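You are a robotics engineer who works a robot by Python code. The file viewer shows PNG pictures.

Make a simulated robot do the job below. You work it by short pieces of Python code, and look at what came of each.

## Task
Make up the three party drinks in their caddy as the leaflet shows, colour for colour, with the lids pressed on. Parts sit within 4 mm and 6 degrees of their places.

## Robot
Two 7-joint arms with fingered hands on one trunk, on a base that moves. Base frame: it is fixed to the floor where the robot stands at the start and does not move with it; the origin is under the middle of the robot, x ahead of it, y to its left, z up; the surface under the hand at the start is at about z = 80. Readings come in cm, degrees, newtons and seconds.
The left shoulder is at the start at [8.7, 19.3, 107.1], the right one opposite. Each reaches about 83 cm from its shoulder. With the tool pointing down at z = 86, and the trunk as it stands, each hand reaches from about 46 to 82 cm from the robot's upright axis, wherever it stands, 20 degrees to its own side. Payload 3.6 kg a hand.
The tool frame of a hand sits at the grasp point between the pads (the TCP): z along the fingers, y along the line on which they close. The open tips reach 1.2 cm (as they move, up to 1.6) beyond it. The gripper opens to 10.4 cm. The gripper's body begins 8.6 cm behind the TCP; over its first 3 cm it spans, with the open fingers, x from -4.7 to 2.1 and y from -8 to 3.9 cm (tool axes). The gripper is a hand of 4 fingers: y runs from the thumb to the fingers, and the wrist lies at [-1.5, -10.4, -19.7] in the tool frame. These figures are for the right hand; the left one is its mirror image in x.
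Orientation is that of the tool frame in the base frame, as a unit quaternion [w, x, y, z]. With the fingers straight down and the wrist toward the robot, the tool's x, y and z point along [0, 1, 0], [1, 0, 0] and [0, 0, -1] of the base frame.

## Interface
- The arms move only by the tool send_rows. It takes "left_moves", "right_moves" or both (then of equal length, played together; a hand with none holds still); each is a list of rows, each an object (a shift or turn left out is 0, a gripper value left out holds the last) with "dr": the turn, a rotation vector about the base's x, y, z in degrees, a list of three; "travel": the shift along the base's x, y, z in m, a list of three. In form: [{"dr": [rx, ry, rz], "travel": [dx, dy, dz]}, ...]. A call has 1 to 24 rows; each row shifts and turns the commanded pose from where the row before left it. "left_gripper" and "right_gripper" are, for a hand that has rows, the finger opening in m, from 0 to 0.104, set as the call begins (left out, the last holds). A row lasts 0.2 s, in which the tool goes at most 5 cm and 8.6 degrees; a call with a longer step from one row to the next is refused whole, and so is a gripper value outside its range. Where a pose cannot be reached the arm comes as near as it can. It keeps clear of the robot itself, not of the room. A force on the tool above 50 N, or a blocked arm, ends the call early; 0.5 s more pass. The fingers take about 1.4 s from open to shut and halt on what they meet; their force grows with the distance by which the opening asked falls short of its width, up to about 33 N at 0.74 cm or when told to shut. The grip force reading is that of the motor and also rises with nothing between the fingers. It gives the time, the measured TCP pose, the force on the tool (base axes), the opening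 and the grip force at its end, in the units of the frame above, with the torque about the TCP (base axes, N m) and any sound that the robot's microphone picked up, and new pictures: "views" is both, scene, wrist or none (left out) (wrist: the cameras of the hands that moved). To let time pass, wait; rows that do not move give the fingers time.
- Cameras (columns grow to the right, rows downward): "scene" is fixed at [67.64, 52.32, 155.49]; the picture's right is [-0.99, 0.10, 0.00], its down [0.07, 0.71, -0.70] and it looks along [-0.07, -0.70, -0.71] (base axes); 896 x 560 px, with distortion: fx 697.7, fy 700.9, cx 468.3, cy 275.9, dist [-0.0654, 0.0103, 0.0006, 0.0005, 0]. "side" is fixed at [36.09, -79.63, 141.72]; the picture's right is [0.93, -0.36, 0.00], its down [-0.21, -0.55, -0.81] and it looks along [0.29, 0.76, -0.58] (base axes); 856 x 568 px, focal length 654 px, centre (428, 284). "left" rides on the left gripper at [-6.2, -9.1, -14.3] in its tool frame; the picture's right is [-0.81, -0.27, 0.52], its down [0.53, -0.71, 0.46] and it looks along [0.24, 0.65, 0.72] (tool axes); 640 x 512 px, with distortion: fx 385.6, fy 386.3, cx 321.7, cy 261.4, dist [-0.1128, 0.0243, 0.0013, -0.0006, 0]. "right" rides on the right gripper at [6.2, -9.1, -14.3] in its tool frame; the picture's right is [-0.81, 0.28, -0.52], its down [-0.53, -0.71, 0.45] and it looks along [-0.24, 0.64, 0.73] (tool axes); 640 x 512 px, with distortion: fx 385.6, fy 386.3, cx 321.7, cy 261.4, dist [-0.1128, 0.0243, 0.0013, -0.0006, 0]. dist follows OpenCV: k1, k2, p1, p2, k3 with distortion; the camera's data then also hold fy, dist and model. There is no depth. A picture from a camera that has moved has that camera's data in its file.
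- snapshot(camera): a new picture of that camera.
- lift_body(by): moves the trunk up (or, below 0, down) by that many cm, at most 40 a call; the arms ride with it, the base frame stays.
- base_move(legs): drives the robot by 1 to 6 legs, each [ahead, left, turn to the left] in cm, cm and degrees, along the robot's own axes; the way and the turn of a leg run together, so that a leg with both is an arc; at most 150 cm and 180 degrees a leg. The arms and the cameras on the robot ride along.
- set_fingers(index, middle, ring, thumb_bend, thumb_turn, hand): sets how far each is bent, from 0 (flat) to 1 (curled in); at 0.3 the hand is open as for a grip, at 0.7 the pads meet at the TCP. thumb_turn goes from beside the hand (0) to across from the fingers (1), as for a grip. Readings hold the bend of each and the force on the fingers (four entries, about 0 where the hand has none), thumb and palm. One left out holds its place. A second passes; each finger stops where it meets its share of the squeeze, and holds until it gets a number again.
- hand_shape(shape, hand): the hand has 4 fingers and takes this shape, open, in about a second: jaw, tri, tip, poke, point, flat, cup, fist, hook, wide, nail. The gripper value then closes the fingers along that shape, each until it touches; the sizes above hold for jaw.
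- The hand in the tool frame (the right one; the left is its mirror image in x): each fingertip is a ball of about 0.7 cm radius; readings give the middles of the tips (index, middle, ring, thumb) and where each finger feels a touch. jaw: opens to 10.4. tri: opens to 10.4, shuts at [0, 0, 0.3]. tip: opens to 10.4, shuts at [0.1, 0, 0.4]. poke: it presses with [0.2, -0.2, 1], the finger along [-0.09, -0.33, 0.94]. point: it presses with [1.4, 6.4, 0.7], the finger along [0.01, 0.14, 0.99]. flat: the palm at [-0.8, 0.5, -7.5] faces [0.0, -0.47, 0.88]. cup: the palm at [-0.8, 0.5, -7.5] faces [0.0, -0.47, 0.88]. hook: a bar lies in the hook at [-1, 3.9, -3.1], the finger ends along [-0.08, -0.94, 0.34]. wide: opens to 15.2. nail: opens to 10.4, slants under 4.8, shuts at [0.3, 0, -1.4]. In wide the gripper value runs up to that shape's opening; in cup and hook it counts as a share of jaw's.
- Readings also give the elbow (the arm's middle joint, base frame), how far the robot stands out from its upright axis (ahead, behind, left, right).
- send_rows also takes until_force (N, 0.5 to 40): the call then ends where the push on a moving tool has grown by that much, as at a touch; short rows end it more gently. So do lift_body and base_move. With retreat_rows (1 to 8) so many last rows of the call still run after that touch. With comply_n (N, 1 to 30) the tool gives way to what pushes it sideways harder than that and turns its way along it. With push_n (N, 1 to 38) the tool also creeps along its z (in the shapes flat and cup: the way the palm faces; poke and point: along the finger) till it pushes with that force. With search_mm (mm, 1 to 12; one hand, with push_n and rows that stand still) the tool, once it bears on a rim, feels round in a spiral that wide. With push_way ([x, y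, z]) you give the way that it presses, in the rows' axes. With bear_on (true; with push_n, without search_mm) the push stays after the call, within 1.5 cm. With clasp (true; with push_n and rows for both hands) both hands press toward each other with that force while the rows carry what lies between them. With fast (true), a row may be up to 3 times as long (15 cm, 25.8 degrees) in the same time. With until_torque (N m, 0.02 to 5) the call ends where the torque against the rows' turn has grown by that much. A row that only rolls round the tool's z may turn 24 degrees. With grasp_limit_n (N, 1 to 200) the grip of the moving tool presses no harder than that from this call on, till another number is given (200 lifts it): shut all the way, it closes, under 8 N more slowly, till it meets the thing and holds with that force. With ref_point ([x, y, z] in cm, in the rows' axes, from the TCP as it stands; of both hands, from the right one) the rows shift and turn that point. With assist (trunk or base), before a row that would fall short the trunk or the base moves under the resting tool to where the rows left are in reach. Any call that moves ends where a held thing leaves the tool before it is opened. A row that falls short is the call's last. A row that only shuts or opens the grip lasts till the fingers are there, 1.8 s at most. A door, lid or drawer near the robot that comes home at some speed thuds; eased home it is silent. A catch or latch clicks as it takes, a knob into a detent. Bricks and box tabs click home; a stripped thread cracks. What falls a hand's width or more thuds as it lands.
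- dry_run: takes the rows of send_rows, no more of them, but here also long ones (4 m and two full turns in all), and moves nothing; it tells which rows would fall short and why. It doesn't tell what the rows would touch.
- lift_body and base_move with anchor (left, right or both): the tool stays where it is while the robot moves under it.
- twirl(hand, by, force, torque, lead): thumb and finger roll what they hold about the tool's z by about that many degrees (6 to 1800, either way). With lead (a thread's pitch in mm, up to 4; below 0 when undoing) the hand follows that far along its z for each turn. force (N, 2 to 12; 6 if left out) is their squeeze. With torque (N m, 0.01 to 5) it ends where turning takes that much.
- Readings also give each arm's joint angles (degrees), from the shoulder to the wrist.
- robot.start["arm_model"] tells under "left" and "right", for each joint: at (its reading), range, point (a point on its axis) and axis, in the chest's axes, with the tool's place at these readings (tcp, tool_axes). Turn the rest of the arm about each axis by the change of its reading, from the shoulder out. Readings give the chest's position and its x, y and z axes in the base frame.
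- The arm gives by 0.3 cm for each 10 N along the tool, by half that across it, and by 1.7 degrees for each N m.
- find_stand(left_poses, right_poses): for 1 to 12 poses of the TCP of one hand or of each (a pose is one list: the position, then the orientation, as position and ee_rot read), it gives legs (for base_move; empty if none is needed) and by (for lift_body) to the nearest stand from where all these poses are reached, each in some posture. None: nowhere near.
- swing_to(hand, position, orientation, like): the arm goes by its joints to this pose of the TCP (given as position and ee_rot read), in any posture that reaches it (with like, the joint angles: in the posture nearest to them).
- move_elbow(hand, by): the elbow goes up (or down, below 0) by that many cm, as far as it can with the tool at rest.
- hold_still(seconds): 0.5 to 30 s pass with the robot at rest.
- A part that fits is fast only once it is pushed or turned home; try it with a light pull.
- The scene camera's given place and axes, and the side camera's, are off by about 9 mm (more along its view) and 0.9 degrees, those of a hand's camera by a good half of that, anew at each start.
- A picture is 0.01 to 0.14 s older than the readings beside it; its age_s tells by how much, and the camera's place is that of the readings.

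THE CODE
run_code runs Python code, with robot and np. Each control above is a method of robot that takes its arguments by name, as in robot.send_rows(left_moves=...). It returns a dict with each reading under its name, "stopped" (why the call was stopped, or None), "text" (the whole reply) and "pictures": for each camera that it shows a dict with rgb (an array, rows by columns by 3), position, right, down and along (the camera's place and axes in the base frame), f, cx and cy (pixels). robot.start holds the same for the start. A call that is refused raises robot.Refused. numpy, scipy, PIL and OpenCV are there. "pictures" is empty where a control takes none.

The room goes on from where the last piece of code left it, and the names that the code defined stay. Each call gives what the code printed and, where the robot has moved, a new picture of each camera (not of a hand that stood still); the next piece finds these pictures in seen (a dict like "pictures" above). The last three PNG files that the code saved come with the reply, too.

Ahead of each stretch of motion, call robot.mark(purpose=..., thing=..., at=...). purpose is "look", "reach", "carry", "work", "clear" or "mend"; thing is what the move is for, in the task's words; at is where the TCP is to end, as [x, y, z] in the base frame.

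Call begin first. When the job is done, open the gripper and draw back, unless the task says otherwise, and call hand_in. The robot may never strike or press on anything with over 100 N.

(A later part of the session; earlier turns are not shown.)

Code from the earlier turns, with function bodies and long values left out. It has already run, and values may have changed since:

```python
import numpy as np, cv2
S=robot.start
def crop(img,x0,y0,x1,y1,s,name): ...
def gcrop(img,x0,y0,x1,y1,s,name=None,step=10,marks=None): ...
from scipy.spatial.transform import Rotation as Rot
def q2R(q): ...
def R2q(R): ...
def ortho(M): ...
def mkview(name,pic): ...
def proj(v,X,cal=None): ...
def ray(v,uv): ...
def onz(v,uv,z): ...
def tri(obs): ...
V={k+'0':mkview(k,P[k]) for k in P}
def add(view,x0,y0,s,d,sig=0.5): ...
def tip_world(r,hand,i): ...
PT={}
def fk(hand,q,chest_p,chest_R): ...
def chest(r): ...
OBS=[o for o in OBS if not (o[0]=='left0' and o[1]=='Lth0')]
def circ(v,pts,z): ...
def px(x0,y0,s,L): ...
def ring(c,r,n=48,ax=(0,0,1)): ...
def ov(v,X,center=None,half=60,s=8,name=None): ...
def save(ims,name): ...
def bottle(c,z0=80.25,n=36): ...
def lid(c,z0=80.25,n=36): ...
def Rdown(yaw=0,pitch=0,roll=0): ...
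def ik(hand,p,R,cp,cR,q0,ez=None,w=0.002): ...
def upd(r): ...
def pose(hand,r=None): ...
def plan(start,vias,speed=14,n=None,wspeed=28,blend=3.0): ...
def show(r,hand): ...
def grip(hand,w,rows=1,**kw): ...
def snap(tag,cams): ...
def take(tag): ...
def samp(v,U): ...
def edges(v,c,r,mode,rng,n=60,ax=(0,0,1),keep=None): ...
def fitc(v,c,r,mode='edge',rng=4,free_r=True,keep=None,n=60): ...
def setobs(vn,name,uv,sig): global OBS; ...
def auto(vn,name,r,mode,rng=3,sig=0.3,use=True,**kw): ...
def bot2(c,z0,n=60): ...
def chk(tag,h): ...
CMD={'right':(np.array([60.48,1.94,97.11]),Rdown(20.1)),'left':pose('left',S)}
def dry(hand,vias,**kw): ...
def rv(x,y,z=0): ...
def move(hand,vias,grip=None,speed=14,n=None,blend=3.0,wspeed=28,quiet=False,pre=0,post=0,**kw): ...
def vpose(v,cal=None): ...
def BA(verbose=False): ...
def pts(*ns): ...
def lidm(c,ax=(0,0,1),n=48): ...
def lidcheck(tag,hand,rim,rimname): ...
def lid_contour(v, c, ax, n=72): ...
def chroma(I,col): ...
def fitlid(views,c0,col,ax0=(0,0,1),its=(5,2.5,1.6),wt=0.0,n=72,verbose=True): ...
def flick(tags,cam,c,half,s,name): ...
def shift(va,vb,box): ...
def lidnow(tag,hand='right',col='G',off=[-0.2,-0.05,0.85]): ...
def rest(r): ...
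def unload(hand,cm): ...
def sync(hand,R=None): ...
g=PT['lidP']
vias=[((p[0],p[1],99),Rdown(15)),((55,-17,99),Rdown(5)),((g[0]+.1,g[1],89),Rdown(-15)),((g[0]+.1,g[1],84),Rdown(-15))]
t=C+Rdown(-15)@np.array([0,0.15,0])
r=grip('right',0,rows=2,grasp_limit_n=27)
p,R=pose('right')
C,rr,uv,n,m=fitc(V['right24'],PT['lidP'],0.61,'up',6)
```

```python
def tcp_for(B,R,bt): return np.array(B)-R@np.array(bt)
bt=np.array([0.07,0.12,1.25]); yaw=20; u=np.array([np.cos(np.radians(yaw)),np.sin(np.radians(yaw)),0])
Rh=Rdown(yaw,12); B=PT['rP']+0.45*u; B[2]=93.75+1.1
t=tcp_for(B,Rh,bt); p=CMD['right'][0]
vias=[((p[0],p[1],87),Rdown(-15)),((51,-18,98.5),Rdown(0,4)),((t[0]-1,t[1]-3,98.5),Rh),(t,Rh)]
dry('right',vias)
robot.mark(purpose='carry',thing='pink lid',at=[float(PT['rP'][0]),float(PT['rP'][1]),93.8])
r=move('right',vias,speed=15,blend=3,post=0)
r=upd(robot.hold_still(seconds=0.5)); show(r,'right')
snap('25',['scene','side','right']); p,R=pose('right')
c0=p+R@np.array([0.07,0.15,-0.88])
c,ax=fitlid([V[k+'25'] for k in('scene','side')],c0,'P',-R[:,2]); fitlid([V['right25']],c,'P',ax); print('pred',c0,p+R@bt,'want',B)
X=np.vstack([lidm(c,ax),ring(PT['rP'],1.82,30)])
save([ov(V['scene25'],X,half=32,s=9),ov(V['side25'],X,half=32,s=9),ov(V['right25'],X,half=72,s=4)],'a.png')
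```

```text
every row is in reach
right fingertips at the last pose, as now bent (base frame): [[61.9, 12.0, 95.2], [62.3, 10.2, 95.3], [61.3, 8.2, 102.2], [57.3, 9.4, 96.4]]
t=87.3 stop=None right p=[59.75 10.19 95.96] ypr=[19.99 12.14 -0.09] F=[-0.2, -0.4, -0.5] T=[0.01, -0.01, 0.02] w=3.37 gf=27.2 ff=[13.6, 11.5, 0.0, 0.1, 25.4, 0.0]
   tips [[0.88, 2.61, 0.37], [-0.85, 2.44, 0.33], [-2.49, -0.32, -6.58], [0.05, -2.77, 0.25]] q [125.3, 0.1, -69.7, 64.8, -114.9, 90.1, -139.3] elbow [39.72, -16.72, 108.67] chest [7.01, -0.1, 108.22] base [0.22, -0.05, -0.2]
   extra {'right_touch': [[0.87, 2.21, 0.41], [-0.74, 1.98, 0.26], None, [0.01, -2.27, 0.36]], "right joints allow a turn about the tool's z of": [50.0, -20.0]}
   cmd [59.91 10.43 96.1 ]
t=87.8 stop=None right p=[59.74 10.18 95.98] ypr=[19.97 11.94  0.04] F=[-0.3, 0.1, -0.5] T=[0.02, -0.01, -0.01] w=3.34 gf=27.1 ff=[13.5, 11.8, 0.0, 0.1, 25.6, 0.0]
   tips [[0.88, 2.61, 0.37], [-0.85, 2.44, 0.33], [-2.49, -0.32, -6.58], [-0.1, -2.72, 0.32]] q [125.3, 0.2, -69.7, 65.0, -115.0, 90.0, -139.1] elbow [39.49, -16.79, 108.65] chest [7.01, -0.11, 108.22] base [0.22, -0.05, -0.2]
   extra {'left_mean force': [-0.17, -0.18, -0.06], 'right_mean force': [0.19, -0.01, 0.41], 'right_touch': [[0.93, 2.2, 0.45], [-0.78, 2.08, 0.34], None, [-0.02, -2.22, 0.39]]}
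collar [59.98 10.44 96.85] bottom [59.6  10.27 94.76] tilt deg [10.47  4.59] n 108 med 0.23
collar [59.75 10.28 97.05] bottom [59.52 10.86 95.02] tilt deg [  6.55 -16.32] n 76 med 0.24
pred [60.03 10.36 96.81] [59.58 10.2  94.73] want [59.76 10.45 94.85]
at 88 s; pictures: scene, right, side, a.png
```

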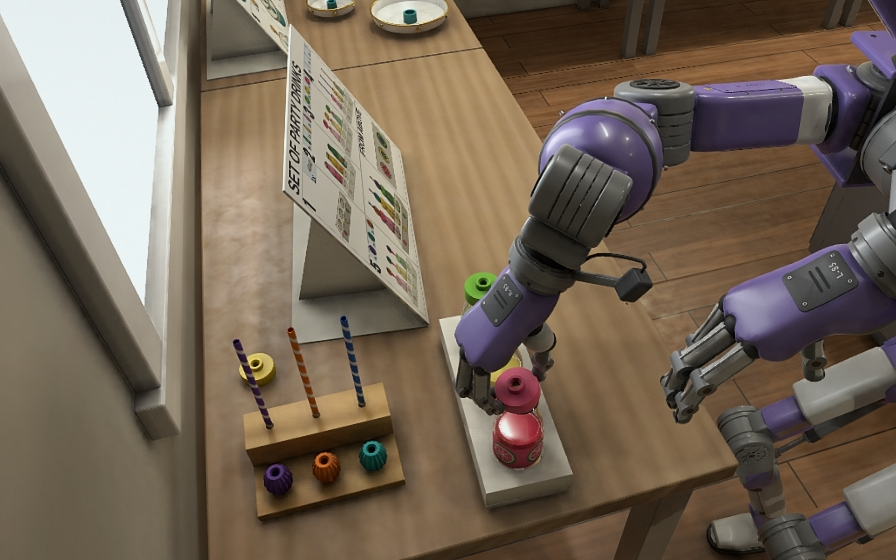

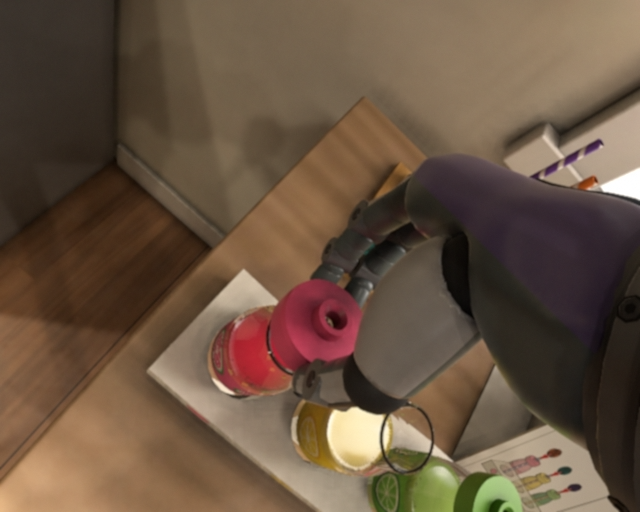

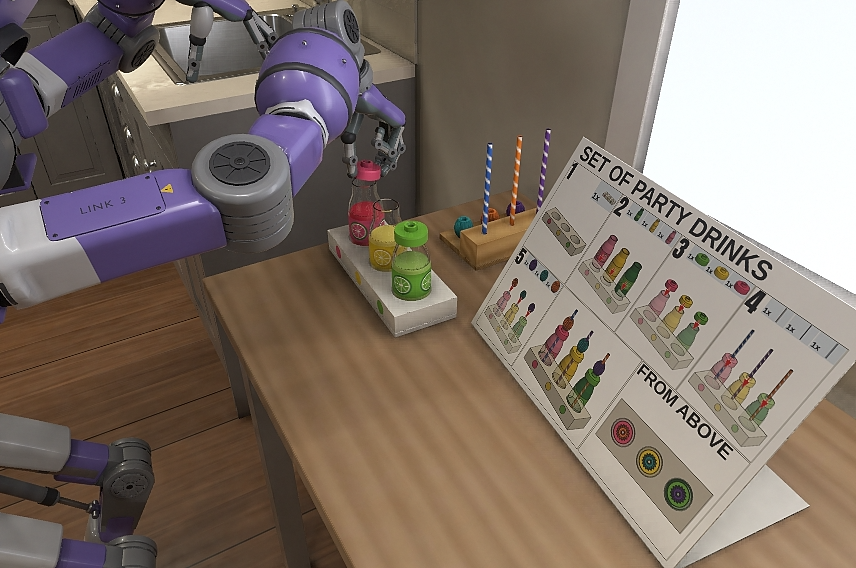

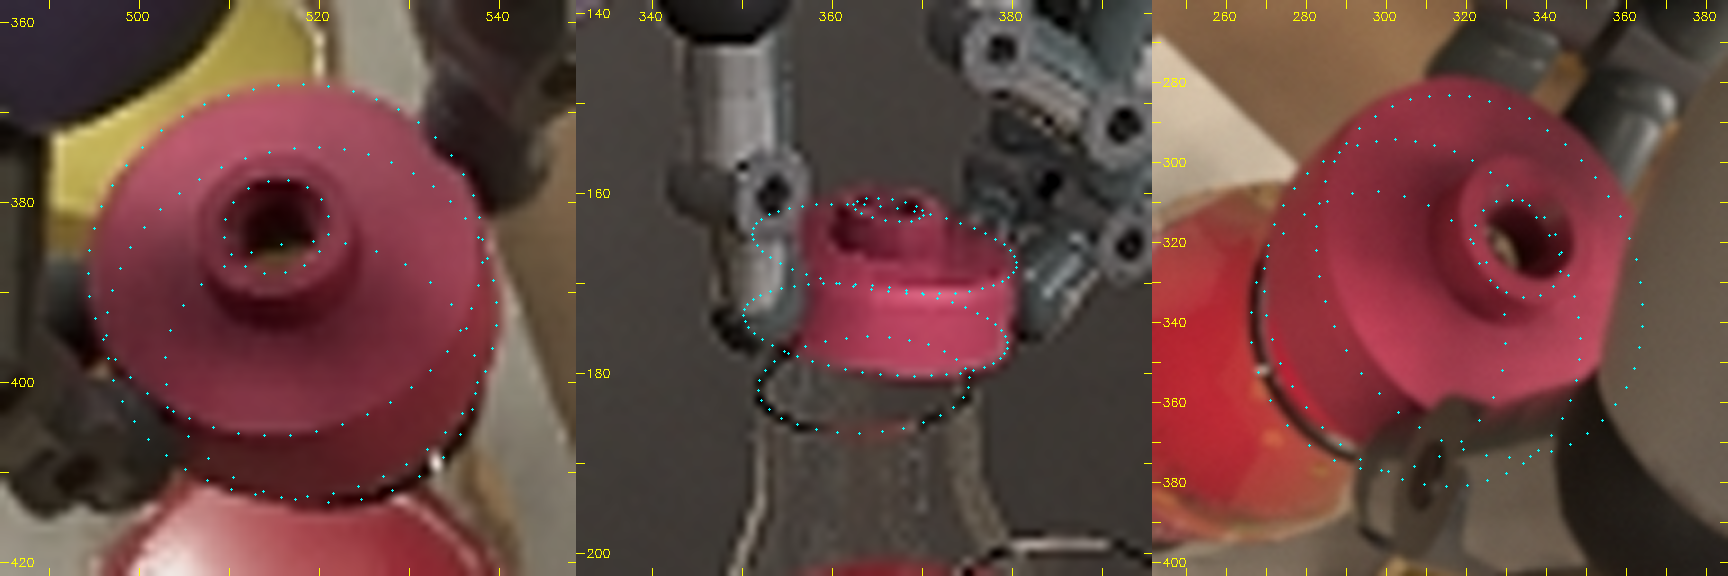

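```python
def hookrows(d0,u,tilt=12,slide=0.75,back=0.28):
    axr=np.array([-u[1],u[0],0]); T=lambda v:{'travel':(np.array(v)/100).tolist()}
    d0=np.array(d0,float); xy=d0*[1,1,0]; z=d0*[0,0,1]
    rows=[T(.65*xy+.3*z),T(.35*xy+.42*z),T(.28*z)]
    rows+=[T(-k*slide*u+[0,0,-0.04]) for k in(.2,.35,.3,.15)]
    rows+=[{'dr':(-k*tilt*axr).tolist(),'travel':[0,0,-0.0002]} for k in(.12,.2,.22,.2,.16,.1)]
    rows+=[T((back/4*u if i<4 else 0*u)+[0,0,-0.2]) for i in range(8)]
    return rows
robot.mark(purpose='work',thing='pink lid',at=[float(PT['rP'][0]),float(PT['rP'][1]),93.8])
r=upd(robot.send_rows(right_moves=hookrows([0.15,0.2,-0.9],u),ref_point=(R@(bt+[0,2.0,0])).tolist(),until_force=6)); show(r,'right')
if r['right_position'][2]<94.15:
    r=upd(robot.send_rows(right_moves=[{} for _ in range(8)],push_n=26)); show(r,'right'); rest(r)
```

```text
t=92.3 stop=stopped in row 20 (right hand): the force on the tool changed by as much as was asked; the commanded pose now lies on the row's line, as far along as the tool got right p=[59.41 10.24 93.61] ypr=[19.95  0.03 -0.16] F=[0.8, -0.4, 1.9] T=[-0.02, -0.03, 0.0] w=3.4 gf=26.6 ff=[14.4, 11.7, 0.0, 0.0, 25.7, 0.0]
   tips [[0.83, 2.57, 0.38], [-0.85, 2.44, 0.33], [-2.49, -0.32, -6.58], [0.03, -2.65, 0.34]] q [120.6, 7.8, -73.1, 84.1, -125.3, 83.7, -127.6] elbow [40.15, -20.65, 105.99] chest [7.0, -0.12, 108.22] base [0.22, -0.05, -0.2]
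   extra {'right_touch': [[0.81, 2.2, 0.45], [-0.85, 1.99, 0.3], None, [0.05, -2.34, 0.29]], "right joints allow a turn about the tool's z of": [60.0, -30.0], 'stopped in row 20 (right hand)': "the force on the tool changed by as much as was asked; the commanded pose now lies on the row's line, as far along as the tool got"}
t=94.2 stop=None right p=[59.34 10.17 93.52] ypr=[19.79 -0.86 -0.23] F=[1.6, -5.0, 26.0] T=[-0.01, -0.04, 0.0] w=3.45 gf=27.4 ff=[14.8, 15.0, 0.0, 0.0, 28.9, 0.0]
   tips [[0.83, 2.57, 0.38], [-0.87, 2.33, 0.23], [-2.49, -0.32, -6.58], [-0.08, -2.73, 0.26]] q [120.1, 8.1, -73.5, 84.7, -126.4, 82.8, -127.0] elbow [39.67, -20.91, 105.48] chest [6.85, -0.08, 108.17] base [0.22, -0.05, -0.2]
   extra {'left_mean force': [0.0, -0.03, 0.03], 'right_mean force': [1.26, -3.49, 20.06], 'right_touch': [[0.8, 2.24, 0.42], [-0.73, 2.02, 0.28], None, [-0.13, -2.31, 0.29]], "right joints allow a turn about the tool's z of": [50.0, -30.0], 'heard': 'snap'}
['heard: snap']
at 94 s; pictures: scene, right, side
```

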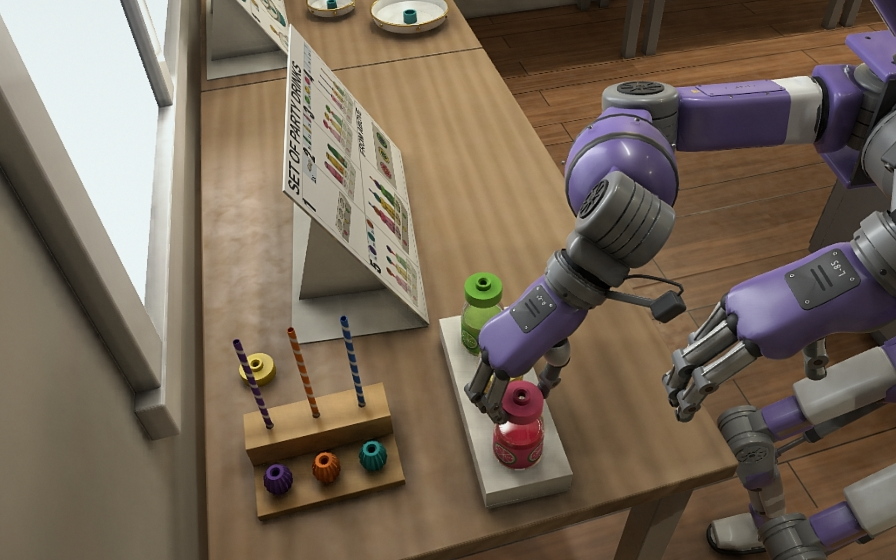

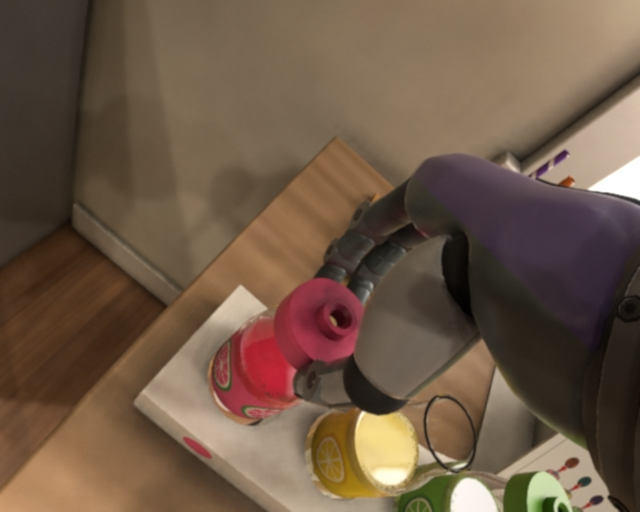

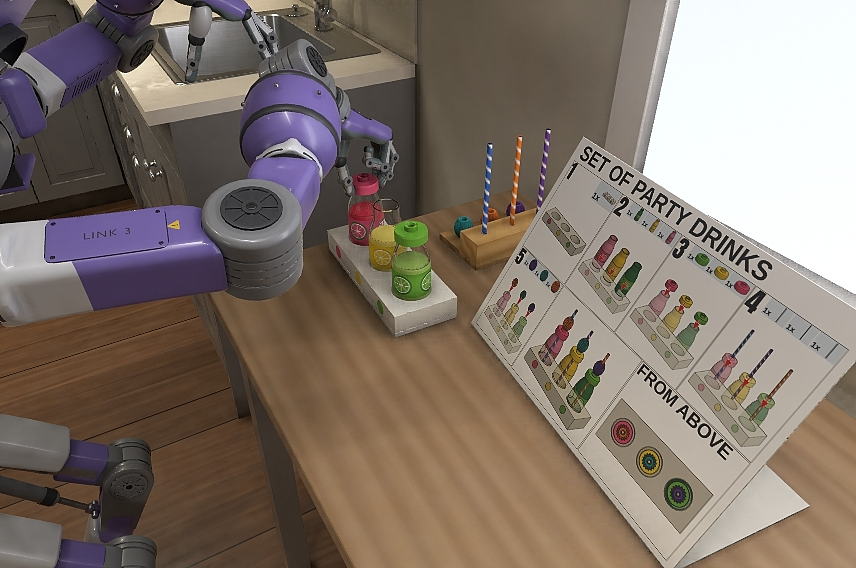

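```python
take('26')
def cyl(c,a,r,h0,h1,n=24,m=4,caps=True):
    a=np.array(a)/np.linalg.norm(a); L=[ring(c+a*h,r,n,a+1e-6) for h in np.linspace(h0,h1,m)]
    return np.vstack(L)
def armpts(hand,q,cp,cR,parts=False):
    p,R,J,A=fk(hand,q,cp,cR); sg=1 if hand=='right' else -1
    W=J[5]; ha=R@np.array([0,0.602,0.7986]); fa=J[4]-W; fa/=np.linalg.norm(fa)
    D={}
    D['wrist']=cyl(W,A[5],G['wr'],-G['wl'],G['wl'])
    D['flange']=np.vstack([cyl(W,ha,G['fr'],G['f0'],G['f1'],m=2),cyl(W,ha,3.6,2,5,m=2)])
    D['bulb']=np.vstack([ring(W+fa*h,r,28,fa+1e-6) for h,r in G['bulb']])
    D['elbow']=cyl(J[3],A[3],G['er'],-G['el'],G['el'])
    cr=np.array([[-0.81*1,0.28*sg,-0.52*sg],[-0.53*sg,-0.71,0.45],[-0.24*sg,0.64,0.73]])
    cc=np.array([6.2*sg,-9.1,-14.3])+G['cb']*cr[2]
    D['cam']=p+(cc+np.array([[i,j,k] for i in(-1,0,1) for j in(-1,0,1) for k in(-1,0,1)])*G['cs']@cr)@R.T
    return D if parts else np.vstack(list(D.values()))
G=dict(wr=3.9,wl=5.0,fr=4.0,f0=5.5,f1=8.5,bulb=[(4,3.5),(6,4.5),(9,5.9),(12,6.4),(15,6.1),(18,4.2),(21,3.8),(25,3.8)],er=4.7,el=5.2,cb=-2.0,cs=np.array([1.3,1.3,1.3]))
def armov(vn,hand,half,s):
    v=V[vn]; r=v['read']; cp,cR=chest(r); X=armpts(hand,r[hand+'_joint angles'],cp,cR)
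    p,R,J,A=fk(hand,r[hand+'_joint angles'],cp,cR); X=X+(pose(hand,r)[0]-p)
    return ov(v,X,center=J[5]*0.8+0.2*J[4],half=half,s=s)
save([armov('side1','right',140,3),armov('side23','right',140,3)],'a.png')
save([armov('scene25','right',125,3),armov('scene10','right',125,3)],'b.png')
for t in('1','10'): print(V['scene'+t]['read']['chest position'],V['scene'+t]['read']['chest axes'],V['scene'+t]['read']['trunk travel left (down, up)'])
```

```text
[6.78, -0.06, 109.45] [[0.8332, 0.0, -0.553], [0.0, 1.0, 0.0], [0.553, 0.0, 0.8332]] [-30.0, 23.6]
[6.99, 0.01, 108.21] [[0.8266, 0.0, -0.5628], [0.0, 1.0, 0.0], [0.5628, 0.0, 0.8266]] [-30.0, 23.6]
at 94 s; pictures: a.png, b.png
```

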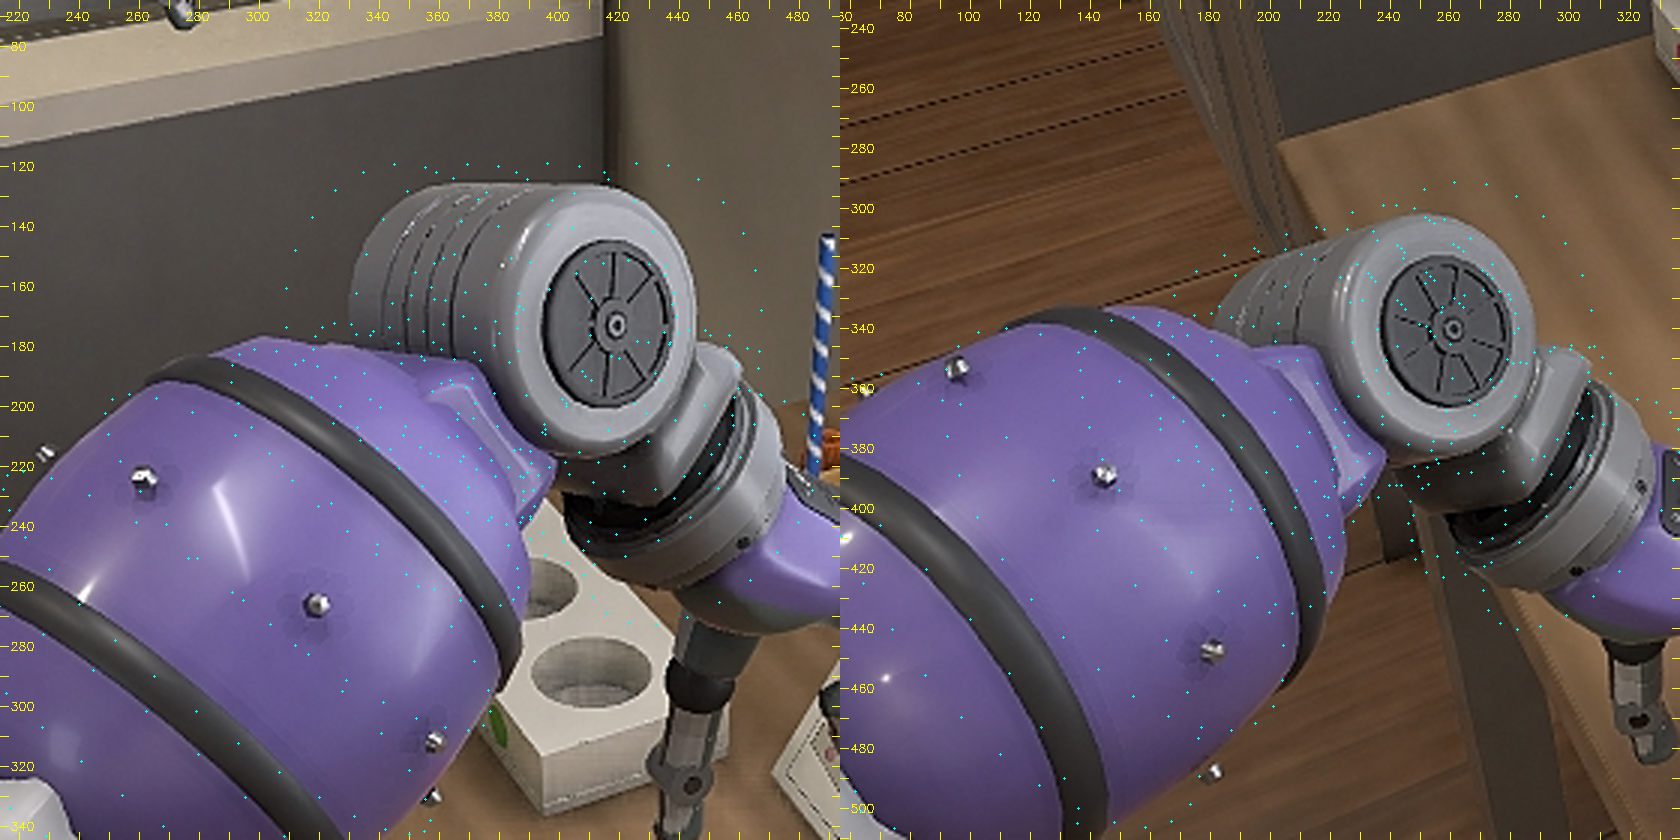

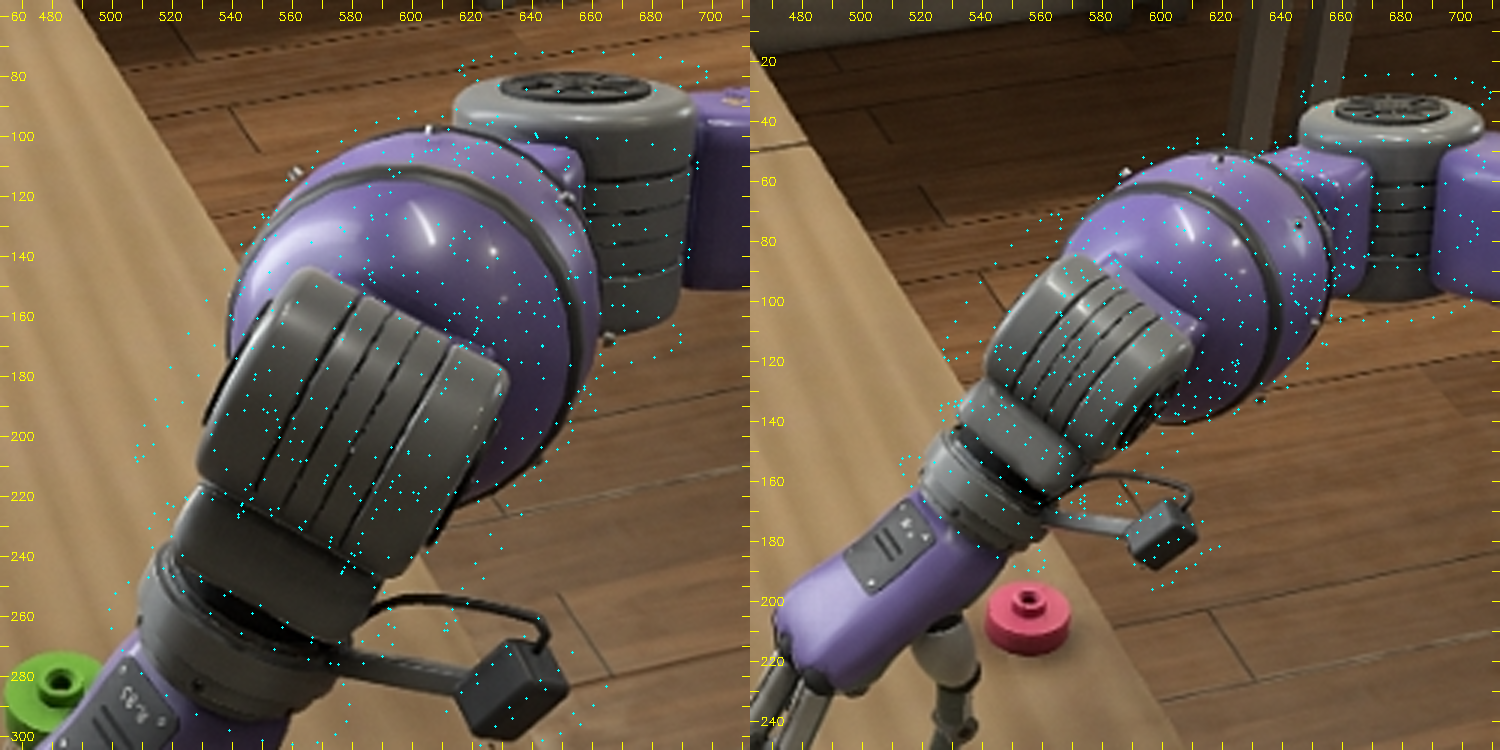

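```python
G.update(wr=3.35,wl=4.0,fr=3.5,f0=5.5,f1=8.2,bulb=[(3.6,3.3),(6,4.5),(9,5.9),(12,6.5),(15,6.3),(18,4.6),(21,3.8),(25,3.8)],er=4.5,el=4.5,cb=-1.6,cs=np.array([1.1,1.1,1.1]))
save([armov('side1','right',140,3),armov('scene25','right',125,3)],'a.png')
add('side0',0,0,1,dict(lfT=(583.8,136.5)),0.7); add('scene0',100,0,2.5,dict(lfT=(457,476)),0.7); add('right0',160,0,4,dict(lfT=(727,370)),0.7); add('right9',0,0,1,dict(lfT=(582.5,133.5)),1)
PT['lfT']=tri([(V[o[0]],o[2]) for o in OBS if o[1]=='lfT']); print(PT['lfT'],PT['lf0'])
lfR=onz(V['right0'],(445,421),80.5); print(lfR,'strut',onz(V['scene0'],(299,299),80.3),onz(V['left0'],(549,29),80.3))
def dseg(X,a,b):
    a=np.array(a,float);d=np.array(b,float)-a; t=np.clip((X-a)@d/(d@d),0,1); return np.linalg.norm(X-a-t[:,None]*d,axis=1)
def dbox(X,o,ax,lo,hi):
    Y=(X-o)@np.array(ax).T; q=np.maximum(np.array(lo)-Y,Y-np.array(hi)); return np.linalg.norm(np.maximum(q,0),axis=1)+np.minimum(q.max(1),0)
un=lambda v:np.array(v,float)/np.linalg.norm(v)
e1=un(lfR-PT['lf0']); e2=un(PT['lfT']-PT['lf0']); e2=un(e2-e1*(e1@e2)); e3=np.cross(e1,e2)
wd=un([0.175,-0.985,0]); wn=np.array([0.985,0.175,0])
ru=un(PT['rk10']-PT['rk00']); ru[2]=0; rw=np.array([-ru[1],ru[0],0])
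STRAWS={'sB':1,'sO':1,'sP':1}; PLACED=[]
def obst(X):
    D={}
    D['leaf']=dbox(X,PT['lf0'],[e1,e2,e3],[0,0,-.3],[42,30,.3])
    D['win']=dbox(X,PT['si_b'],[wn,wd,[0,0,1]],[0,-.5,-.3],[10,100,100]); D['wall']=-(X-PT['si_b'])@wn+2.2
    for s in STRAWS: D[s]=dseg(X,PT[s+'b'],PT[s+'t'])-0.38
    D['rack']=dbox(X,PT['rk00'],[ru,rw,[0,0,1]],[0,0,-5],[17,5,0])
    for b in('rP','rY','rG'): D[b]=dseg(X,PT[b]*[1,1,0]+[0,0,80],PT[b]*[1,1,0]+[0,0,92.3])-2.7
    for b in PLACED: D['st'+b]=dseg(X,PT[b],PT[b]*[1,1,0]+[0,0,101])-0.5
    return D
def handpts(hand,p,R,w=6.5):
    sg=1 if hand=='right' else -1; h=w/2
    L=[([0.9,h+.7,.4],[0.9,h+1.2,-3.5],1.0),([-0.9,h+.7,.4],[-0.9,h+1.6,-3.8],1.0),([0.7,h+1.2,-3.5],[0.5,2.5,-7.5],1.0),([-1,h+1.6,-3.8],[-1.2,3,-7.8],1.0),
       ([0,-h-.7,.3],[0,-h-.9,-4],1.0),([0,-h-.9,-4],[0,-3.5,-9],1.6),([-2.5,-.6,-3.8],[-2.7,2.8,-3.8],1.0),([-2.7,2.8,-3.8],[-2.9,2.5,-7.5],1.0),
       ([0,1.8,-8.5],[0,-4.5,-12],2.2),([-2.6,1.8,-8.5],[-2.6,-4.5,-12],2.2),([1.5,-6.5,-14],[6.2,-9.6,-15],0.6),([2,-8,-17],[6.5,-10.8,-17],0.5)]
    X=[];r=[]
    for a,b,rr in L:
        for t in np.linspace(0,1,5): X.append((np.array(a)*(1-t)+np.array(b)*t)*[sg,1,1]); r.append(rr)
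    return p+np.array(X)@R.T,np.array(r)
def clear(hand,q,cp,cR,w=6.5,top=3):
    D=armpts(hand,q,cp,cR,True); p,R,J,A=fk(hand,q,cp,cR); out=[]
    for k,X in D.items():
        for o,d in obst(X).items(): out.append((round(float(d.min()),1),k,o))
    X,r=handpts(hand,p,R,w)
    for o,d in obst(X).items(): out.append((round(float((d-r).min()),1),'hand',o))
    return sorted(out)[:top]
def chest_at(bx,by,hd,z):
    Rz=Rot.from_euler('z',hd,degrees=True).as_matrix(); dz=z-108.2
    return np.array([bx,by,0])+Rz@np.array([6.77-0.17*dz,0,z]),Rz@Rot.from_euler('y',34.25-0.544*dz,degrees=True).as_matrix()
import itertools,time
t0=time.time(); T=np.array([91.54,-6.92,81.25]); res=[]
for hand,stands,yaws in[('left',[(14,-15,0),(14,-5,-10),(14,-25,0)],(-15,-25,-35)),('right',[(13,20,-10),(13,10,0),(13,25,-20)],(5,-5,-15))]:
    for st,yw,ro in itertools.product(stands,yaws,(0,-10,10)):
        cp,cR=chest_at(*st,112)
        q,e,J=ik(hand,T,Rdown(yw,0,ro),cp,cR,np.array(S[hand+'_joint angles']),ez=110,w=0.0005)
        res.append((clear(hand,q,cp,cR),hand,st,yw,ro,round(e,2),J[3].round(0).tolist()))
for x in sorted(res,key=lambda x:-x[0][0][0])[:22]: print(x)
print(time.time()-t0)
```

```text
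[ 83.32 -11.51 106.47] [ 68.28 -12.47  80.42]
[ 70.92 -54.07  80.5 ] strut [ 86.92 -19.56  80.3 ] [ 86.87 -19.67  80.3 ]
([(1.8, 'bulb', 'rG'), (2.4, 'cam', 'sB'), (2.6, 'hand', 'sB')], 'right', (13, 25, -20), 5, 0, np.float64(8.66), [44.0, -4.0, 106.0])
([(1.8, 'hand', 'sB'), (1.9, 'cam', 'sB'), (2.1, 'bulb', 'rG')], 'right', (13, 25, -20), 5, -10, np.float64(7.64), [44.0, -2.0, 106.0])
([(1.6, 'bulb', 'rG'), (1.6, 'flange', 'leaf'), (2.2, 'hand', 'leaf')], 'right', (13, 25, -20), 5, 10, np.float64(9.88), [43.0, -6.0, 106.0])
([(1.4, 'wrist', 'sB'), (1.7, 'cam', 'leaf'), (2.0, 'bulb', 'sB')], 'left', (14, -25, 0), -35, 10, np.float64(0.57), [53.0, -4.0, 106.0])
([(1.2, 'flange', 'leaf'), (1.3, 'bulb', 'rG'), (1.6, 'cam', 'sB')], 'right', (13, 25, -20), -5, 10, np.float64(8.08), [44.0, -4.0, 105.0])
([(1.1, 'cam', 'sB'), (1.7, 'hand', 'sB'), (1.9, 'bulb', 'rG')], 'right', (13, 25, -20), -5, 0, np.float64(7.58), [44.0, -2.0, 106.0])
([(0.9, 'bulb', 'sB'), (1.2, 'wrist', 'sB'), (1.9, 'cam', 'leaf')], 'left', (14, -15, 0), -35, 10, np.float64(0.82), [53.0, 1.0, 106.0])
([(0.9, 'wrist', 'leaf'), (1.3, 'cam', 'sB'), (1.7, 'cam', 'sO')], 'right', (13, 10, 0), 5, -10, np.float64(0.68), [52.0, -8.0, 106.0])
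([(0.8, 'cam', 'sB'), (0.8, 'hand', 'sB'), (1.9, 'bulb', 'rG')], 'right', (13, 25, -20), -5, -10, np.float64(7.4), [44.0, 0.0, 106.0])
([(0.7, 'cam', 'sB'), (1.1, 'hand', 'sB'), (1.1, 'wrist', 'sB')], 'right', (13, 20, -10), -15, -10, np.float64(4.4), [48.0, -1.0, 106.0])
([(0.6, 'bulb', 'sB'), (1.0, 'wrist', 'sB'), (1.5, 'wrist', 'sO')], 'left', (14, -15, 0), -25, 0, np.float64(1.4), [53.0, 1.0, 106.0])
([(0.5, 'wrist', 'leaf'), (0.6, 'cam', 'sB'), (1.2, 'flange', 'leaf')], 'right', (13, 20, -10), 5, 0, np.float64(4.91), [47.0, -8.0, 106.0])
([(0.5, 'cam', 'sB'), (0.8, 'bulb', 'rG'), (1.2, 'flange', 'leaf')], 'right', (13, 25, -20), -15, 10, np.float64(7.2), [44.0, -2.0, 105.0])
([(0.4, 'wrist', 'sB'), (0.8, 'bulb', 'sB'), (1.4, 'wrist', 'sO')], 'left', (14, -25, 0), -25, 0, np.float64(1.33), [53.0, -4.0, 106.0])
([(0.4, 'cam', 'sB'), (0.6, 'hand', 'sB'), (1.3, 'bulb', 'rG')], 'right', (13, 20, -10), -15, 0, np.float64(3.83), [48.0, -3.0, 106.0])
([(0.2, 'bulb', 'sB'), (0.6, 'flange', 'sO'), (0.6, 'wrist', 'sO')], 'left', (14, -15, 0), -35, 0, np.float64(2.24), [53.0, 2.0, 106.0])
([(0.2, 'cam', 'leaf'), (0.8, 'hand', 'leaf'), (1.6, 'wrist', 'sB')], 'left', (14, -25, 0), -15, 0, np.float64(0.53), [53.0, -4.0, 106.0])
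([(0.2, 'cam', 'sB'), (0.7, 'wrist', 'leaf'), (1.0, 'hand', 'sB')], 'right', (13, 20, -10), -5, 0, np.float64(3.93), [48.0, -4.0, 106.0])
([(0.1, 'bulb', 'sB'), (0.2, 'flange', 'sO'), (0.2, 'wrist', 'sO')], 'left', (14, -15, 0), -15, -10, np.float64(1.38), [53.0, 2.0, 106.0])
([(0.1, 'bulb', 'sB'), (0.7, 'wrist', 'sO'), (1.7, 'cam', 'leaf')], 'left', (14, -5, -10), -25, 0, np.float64(0.03), [56.0, 7.0, 108.0])
([(0.0, 'cam', 'leaf'), (1.0, 'bulb', 'sB'), (1.0, 'hand', 'leaf')], 'left', (14, -15, 0), -15, 0, np.float64(0.82), [53.0, 1.0, 106.0])
([(-0.0, 'bulb', 'sB'), (0.2, 'flange', 'sO'), (0.5, 'wrist', 'sO')], 'left', (14, -15, 0), -35, -10, np.float64(3.78), [53.0, 4.0, 106.0])
48.019094705581665
at 94 s; pictures: a.png
```

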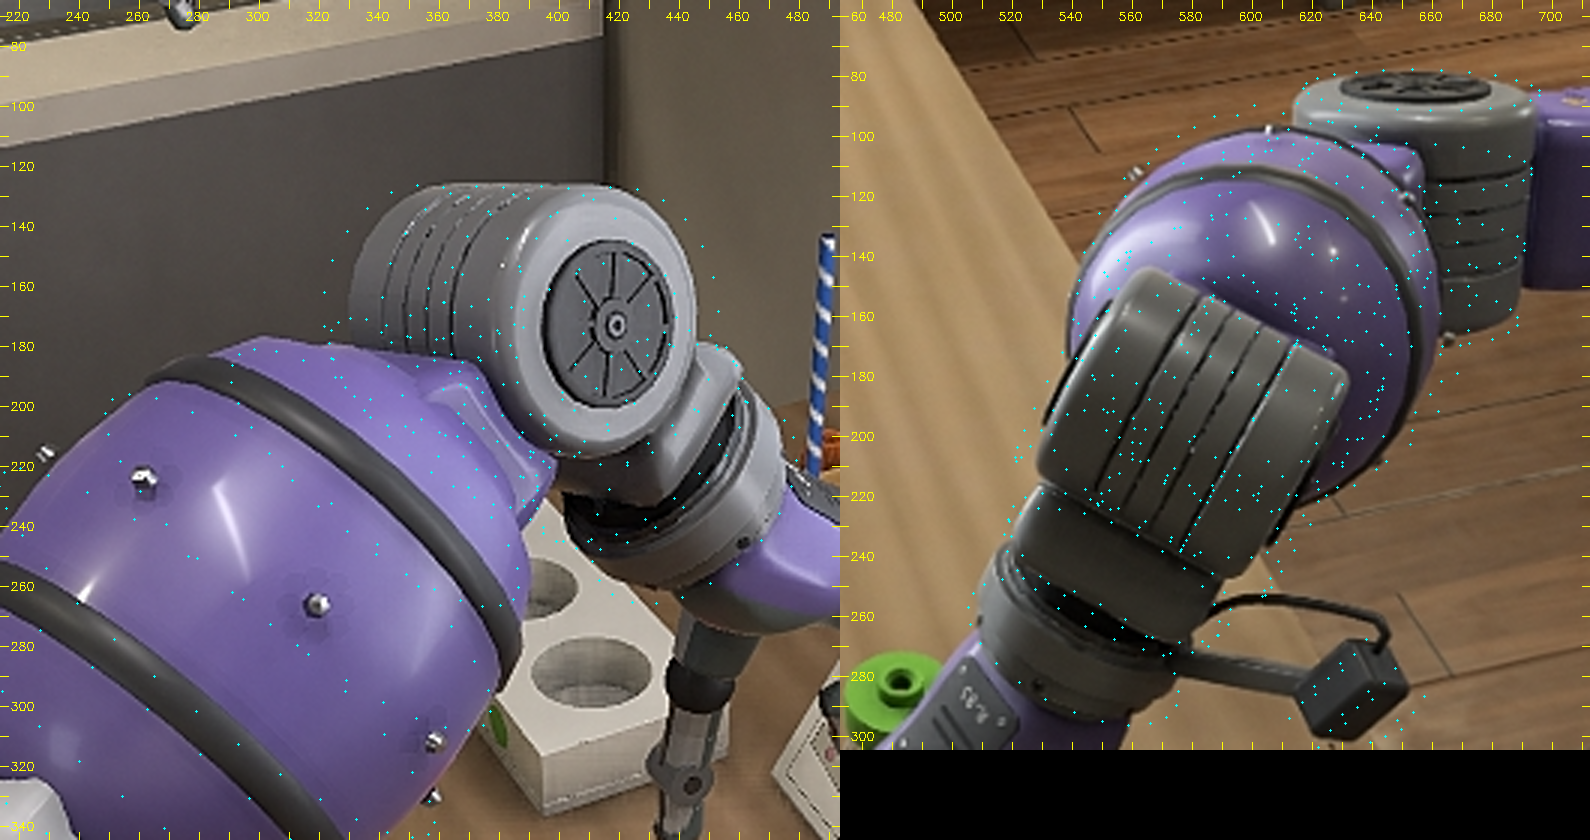

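```python
def unit_ring(a,n):
    u=np.cross(a,[0.3,0.5,0.81]); u/=np.linalg.norm(u); w=np.cross(a,u); t=np.linspace(0,2*np.pi,n,endpoint=False); return np.outer(np.cos(t),u)+np.outer(np.sin(t),w)
def fastclear(hand,p,R,fa,w=6.5,top=4):
    sg=1 if hand=='right' else -1
    W=p+R@np.array([-1.5*sg,-10.45,-19.7]); ha=R@np.array([0,0.602,0.7986]); a6=un(np.cross(ha,fa))
    r6,rh,rf=unit_ring(a6,20),unit_ring(ha,20),unit_ring(fa,24)
    cr=np.array([[-0.81,0.28*sg,-0.52*sg],[-0.53*sg,-0.71,0.45],[-0.24*sg,0.64,0.73]]); cc=np.array([6.2*sg,-9.1,-14.3])+G['cb']*cr[2]
    Xh,rr=handpts(hand,p,R,w)
    parts={'wrist':np.vstack([W+a6*h+G['wr']*r6 for h in np.linspace(-G['wl'],G['wl'],5)]),'flange':np.vstack([W+ha*h+3.55*rh for h in(3,5.5,8.2)]),
      'bulb':np.vstack([W+fa*h+r*rf for h,r in G['bulb']+[(7.5,5.3),(10.5,6.3)]]),'cam':p+(cc+np.array([[i,j,k] for i in(-1,0,1) for j in(-1,0,1) for k in(-1,0,1)])*G['cs']@cr)@R.T,'hand':Xh}
    X=np.vstack(list(parts.values())); rad=np.r_[np.zeros(len(X)-len(rr)),rr]; lab=sum([[k]*len(v) for k,v in parts.items()],[])
    out=[]
    for o,d in obst(X).items():
        d=d-rad; i=d.argmin(); out.append((round(float(d[i]),1),lab[i],o))
    return sorted(out)[:top],W
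def fdir(az,el): return np.array([-np.cos(np.radians(el))*np.cos(np.radians(az)),np.cos(np.radians(el))*np.sin(np.radians(az)),np.sin(np.radians(el))])
t0=time.time()
for hand,yaws in[('left',range(-15,-61,-5)),('right',range(15,-31,-5))]:
  for ro in(-15,-8,0,8,15):
    for el in(12,30):
        res=[]
        for yw,az in itertools.product(yaws,(-20,-10,0,10,20)):
            c,W=fastclear(hand,T,Rdown(yw,0,ro),fdir(az,el)); res.append((c,yw,az,W.round(1).tolist()))
        b=max(res,key=lambda x:x[0][0][0]+0.1*x[0][1][0]); print(hand,'roll',ro,'el',el,b)
print(time.time()-t0)
```

```text
left roll -15 el 12 ([(0.3, 'wrist', 'sO'), (0.8, 'bulb', 'sB'), (1.1, 'flange', 'sP'), (2.5, 'hand', 'win')], -15, -20, [83.1, 2.1, 99.9])
left roll -15 el 30 ([(0.6, 'wrist', 'sO'), (0.7, 'wrist', 'sP'), (1.0, 'bulb', 'sB'), (2.5, 'hand', 'win')], -15, 20, [83.1, 2.1, 99.9])
left roll -8 el 12 ([(0.9, 'bulb', 'sB'), (1.2, 'wrist', 'sO'), (2.2, 'flange', 'sP'), (2.7, 'hand', 'win')], -20, -20, [83.2, 0.6, 100.5])
left roll -8 el 30 ([(0.9, 'wrist', 'sB'), (1.0, 'wrist', 'sO'), (1.9, 'cam', 'leaf'), (2.8, 'hand', 'win')], -15, 0, [82.5, -0.1, 100.5])
left roll 0 el 12 ([(1.1, 'wrist', 'sO'), (1.2, 'bulb', 'sB'), (1.7, 'cam', 'leaf'), (3.0, 'wrist', 'sP')], -25, -10, [82.7, -1.1, 101.0])
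left roll 0 el 30 ([(1.1, 'bulb', 'sB'), (1.3, 'wrist', 'sO'), (1.5, 'wrist', 'sP'), (3.0, 'hand', 'win')], -40, -20, [84.5, 0.9, 101.0])
left roll 8 el 12 ([(1.0, 'wrist', 'sO'), (1.7, 'wrist', 'sB'), (2.2, 'cam', 'leaf'), (3.8, 'hand', 'win')], -35, -10, [82.3, -2.0, 101.0])
left roll 8 el 30 ([(1.1, 'bulb', 'sB'), (1.3, 'wrist', 'sO'), (1.6, 'wrist', 'sP'), (4.1, 'hand', 'win')], -55, -20, [84.5, 0.9, 101.0])
left roll 15 el 12 ([(1.8, 'wrist', 'sB'), (2.2, 'cam', 'leaf'), (2.2, 'wrist', 'sO'), (4.2, 'bulb', 'rG')], -40, 0, [81.2, -3.0, 100.7])
left roll 15 el 30 ([(1.7, 'wrist', 'sB'), (2.2, 'cam', 'leaf'), (2.3, 'wrist', 'sO'), (4.4, 'hand', 'win')], -40, -20, [81.2, -3.0, 100.7])
right roll -15 el 12 ([(1.2, 'cam', 'sB'), (1.8, 'cam', 'sO'), (2.2, 'wrist', 'leaf'), (2.9, 'hand', 'win')], 10, 0, [80.6, -5.1, 100.7])
right roll -15 el 30 ([(1.2, 'cam', 'sB'), (1.8, 'cam', 'sO'), (1.9, 'wrist', 'leaf'), (2.9, 'hand', 'win')], 10, 0, [80.6, -5.1, 100.7])
right roll -8 el 12 ([(0.9, 'wrist', 'leaf'), (1.7, 'cam', 'sO'), (2.1, 'cam', 'sB'), (2.9, 'hand', 'win')], 5, 0, [81.0, -6.6, 101.0])
right roll -8 el 30 ([(0.7, 'wrist', 'leaf'), (1.7, 'cam', 'sO'), (2.1, 'cam', 'sB'), (2.9, 'hand', 'win')], 5, 0, [81.0, -6.6, 101.0])
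right roll 0 el 12 ([(0.8, 'cam', 'sO'), (1.1, 'cam', 'sP'), (2.6, 'wrist', 'leaf'), (2.9, 'wrist', 'sB')], -25, -20, [81.4, -3.9, 101.0])
right roll 0 el 30 ([(0.8, 'cam', 'sO'), (1.1, 'cam', 'sP'), (2.6, 'wrist', 'sB'), (2.8, 'wrist', 'leaf')], -25, -20, [81.4, -3.9, 101.0])
right roll 8 el 12 ([(1.0, 'cam', 'sO'), (2.1, 'wrist', 'leaf'), (2.3, 'cam', 'sP'), (3.1, 'bulb', 'sB')], -30, 10, [80.4, -5.4, 100.5])
right roll 8 el 30 ([(1.0, 'cam', 'sO'), (1.8, 'wrist', 'leaf'), (2.3, 'cam', 'sP'), (3.6, 'bulb', 'sB')], -30, 10, [80.4, -5.4, 100.5])
right roll 15 el 12 ([(0.1, 'wrist', 'leaf'), (2.7, 'cam', 'sO'), (3.3, 'bulb', 'rG'), (4.1, 'hand', 'win')], -25, -10, [79.3, -8.4, 99.9])
right roll 15 el 30 ([(0.1, 'wrist', 'leaf'), (3.4, 'cam', 'sO'), (3.9, 'hand', 'win'), (4.9, 'cam', 'sB')], -20, 0, [79.5, -9.5, 99.9])
3.6034226417541504
at 94 s; pictures: none, as the robot has not moved
```

```python
def elbow_dir(Sh,W,sw,hand='left'):
    L1,L2=31.3,28.9; d=Sh-W; D=np.linalg.norm(d)
    if D>59.3 or D<20: return None
    n=d/D; a=(L2**2-L1**2+D*D)/(2*D); h=np.sqrt(L2**2-a*a)
    side=un(np.cross([0,0,1],-n))*(1 if hand=='left' else -1); up=np.cross(-n,side)*(1 if hand=='left' else -1)
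    E=W+a*n+h*(np.cos(np.radians(sw))*side+np.sin(np.radians(sw))*up); return (E-W)/L2,E
def evalp(Sh,p,R,sw,w=6.5):
    W=p+R@np.array([1.5,-10.45,-19.7]); e=elbow_dir(np.array(Sh,float),W,sw)
    if e is None: return [(-9,'reach','')]*2
    return fastclear('left',p,R,e[0],w)[0]
t0=time.time()
for Sh in[(27,-12,108),(27,-5,108),(27,5,108),(27,15,108),(28,-5,118),(28,5,118),(29,12,118),(31,5,124),(32,12,124)]:
    s=''
    for sw in(0,30,60):
        STRAWS={'sB':1,'sO':1,'sP':1}; PLACED=[]
        b=max([(evalp(Sh,T,Rdown(yw,0,ro),sw)[0],yw,ro) for yw in(-20,-23,-26,-29,-32) for ro in(0,6)],key=lambda x:x[0][0])
        STRAWS={}; PLACED=['rP','rY','rG']
        bb=[[c for c in evalp(Sh,PT[k]-[0,0,1.4],Rdown(-12),sw,4.2) if c[2]!='rack'][0] for k in('bT','bO','bP')]
        print(Sh,sw,'lid',b,'beads',bb)
STRAWS={'sB':1,'sO':1,'sP':1}; PLACED=[]
print(time.time()-t0)
```

```text
(27, -12, 108) 0 lid ((0.2, 'cam', 'leaf'), -20, 6) beads [(-0.4, 'bulb', 'strP'), (0.0, 'bulb', 'strP'), (-0.0, 'bulb', 'strP')]
(27, -12, 108) 30 lid ((0.5, 'cam', 'leaf'), -26, 6) beads [(0.7, 'bulb', 'strP'), (0.1, 'bulb', 'strP'), (1.5, 'bulb', 'strP')]
(27, -12, 108) 60 lid ((1.3, 'bulb', 'sB'), -32, 6) beads [(2.0, 'bulb', 'strP'), (2.0, 'bulb', 'strP'), (2.1, 'bulb', 'strP')]
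(27, -5, 108) 0 lid ((0.2, 'cam', 'leaf'), -20, 6) beads [(0.5, 'bulb', 'strP'), (0.2, 'bulb', 'strP'), (1.4, 'bulb', 'strP')]
(27, -5, 108) 30 lid ((0.2, 'cam', 'leaf'), -20, 6) beads [(1.7, 'wrist', 'strP'), (1.9, 'bulb', 'strP'), (2.4, 'bulb', 'strP')]
(27, -5, 108) 60 lid ((0.9, 'bulb', 'sB'), -29, 6) beads [(2.8, 'bulb', 'strP'), (3.2, 'bulb', 'strP'), (3.8, 'bulb', 'strP')]
(27, 5, 108) 0 lid ((0.5, 'bulb', 'sB'), -26, 6) beads [(1.9, 'wrist', 'strP'), (3.2, 'bulb', 'strP'), (4.4, 'bulb', 'strP')]
(27, 5, 108) 30 lid ((0.2, 'cam', 'leaf'), -20, 6) beads [(2.5, 'wrist', 'strP'), (4.2, 'bulb', 'strP'), (5.4, 'bulb', 'strP')]
(27, 5, 108) 60 lid ((0.4, 'bulb', 'sB'), -26, 6) beads [(2.6, 'wrist', 'strP'), (4.8, 'bulb', 'strP'), (5.9, 'bulb', 'strP')]
(27, 15, 108) 0 lid ((0.4, 'bulb', 'sB'), -20, 0) beads [(2.6, 'wrist', 'strP'), (5.6, 'bulb', 'strP'), (6.9, 'hand', 'win')]
(27, 15, 108) 30 lid ((0.3, 'bulb', 'sB'), -26, 6) beads [(2.6, 'wrist', 'strP'), (6.2, 'bulb', 'strP'), (6.9, 'hand', 'win')]
(27, 15, 108) 60 lid ((0.2, 'bulb', 'sB'), -20, 0) beads [(1.8, 'wrist', 'strP'), (6.2, 'bulb', 'strP'), (6.9, 'hand', 'win')]
(28, -5, 118) 0 lid ((0.2, 'cam', 'leaf'), -20, 6) beads [(1.1, 'bulb', 'strP'), (0.9, 'bulb', 'strP'), (1.9, 'bulb', 'strP')]
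(28, -5, 118) 30 lid ((0.5, 'cam', 'leaf'), -26, 6) beads [(1.7, 'wrist', 'strP'), (3.2, 'bulb', 'strP'), (4.1, 'bulb', 'strP')]
(28, -5, 118) 60 lid ((1.4, 'bulb', 'sB'), -32, 6) beads [(2.8, 'wrist', 'strP'), (4.8, 'bulb', 'strP'), (5.7, 'bulb', 'strP')]
(28, 5, 118) 0 lid ((0.2, 'cam', 'leaf'), -20, 6) beads [(2.1, 'wrist', 'strP'), (3.6, 'bulb', 'strP'), (5.0, 'bulb', 'strP')]
(28, 5, 118) 30 lid ((0.2, 'bulb', 'sB'), -20, 0) beads [(2.7, 'wrist', 'strP'), (5.4, 'bulb', 'strP'), (6.6, 'bulb', 'strP')]
(28, 5, 118) 60 lid ((0.8, 'bulb', 'sB'), -29, 6) beads [(2.7, 'wrist', 'strP'), (6.4, 'bulb', 'strP'), (6.9, 'hand', 'win')]
(29, 12, 118) 0 lid ((0.2, 'cam', 'leaf'), -20, 6) beads [(2.7, 'wrist', 'strP'), (5.6, 'bulb', 'strP'), (6.9, 'hand', 'win')]
(29, 12, 118) 30 lid ((0.2, 'cam', 'leaf'), -20, 6) beads [(2.1, 'wrist', 'strP'), (6.9, 'bulb', 'strP'), (6.9, 'hand', 'win')]
(29, 12, 118) 60 lid ((0.4, 'bulb', 'sB'), -20, 0) beads [(2.9, 'wrist', 'strP'), (7.1, 'wrist', 'strP'), (6.9, 'hand', 'win')]
(31, 5, 124) 0 lid ((0.2, 'cam', 'leaf'), -20, 6) beads [(2.4, 'wrist', 'strP'), (4.3, 'bulb', 'strP'), (5.9, 'bulb', 'strP')]
(31, 5, 124) 30 lid ((0.3, 'bulb', 'sB'), -26, 6) beads [(2.2, 'wrist', 'strP'), (6.4, 'bulb', 'strP'), (6.9, 'hand', 'win')]
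(31, 5, 124) 60 lid ((1.3, 'bulb', 'sB'), -32, 6) beads [(3.0, 'cam', 'strY'), (7.6, 'bulb', 'strP'), (6.9, 'hand', 'win')]
(32, 12, 124) 0 lid ((0.2, 'cam', 'leaf'), -20, 6) beads [(2.7, 'wrist', 'strP'), (6.1, 'bulb', 'strP'), (6.9, 'hand', 'win')]
(32, 12, 124) 30 lid ((0.3, 'bulb', 'sB'), -29, 0) beads [(1.7, 'wrist', 'strP'), (7.1, 'wrist', 'strP'), (6.9, 'hand', 'win')]
(32, 12, 124) 60 lid ((0.8, 'wrist', 'sO'), -29, 6) beads [(3.0, 'cam', 'strY'), (7.8, 'cam', 'rY'), (6.9, 'hand', 'win')]
1.244647741317749
at 94 s; pictures: none, as the robot has not moved
```

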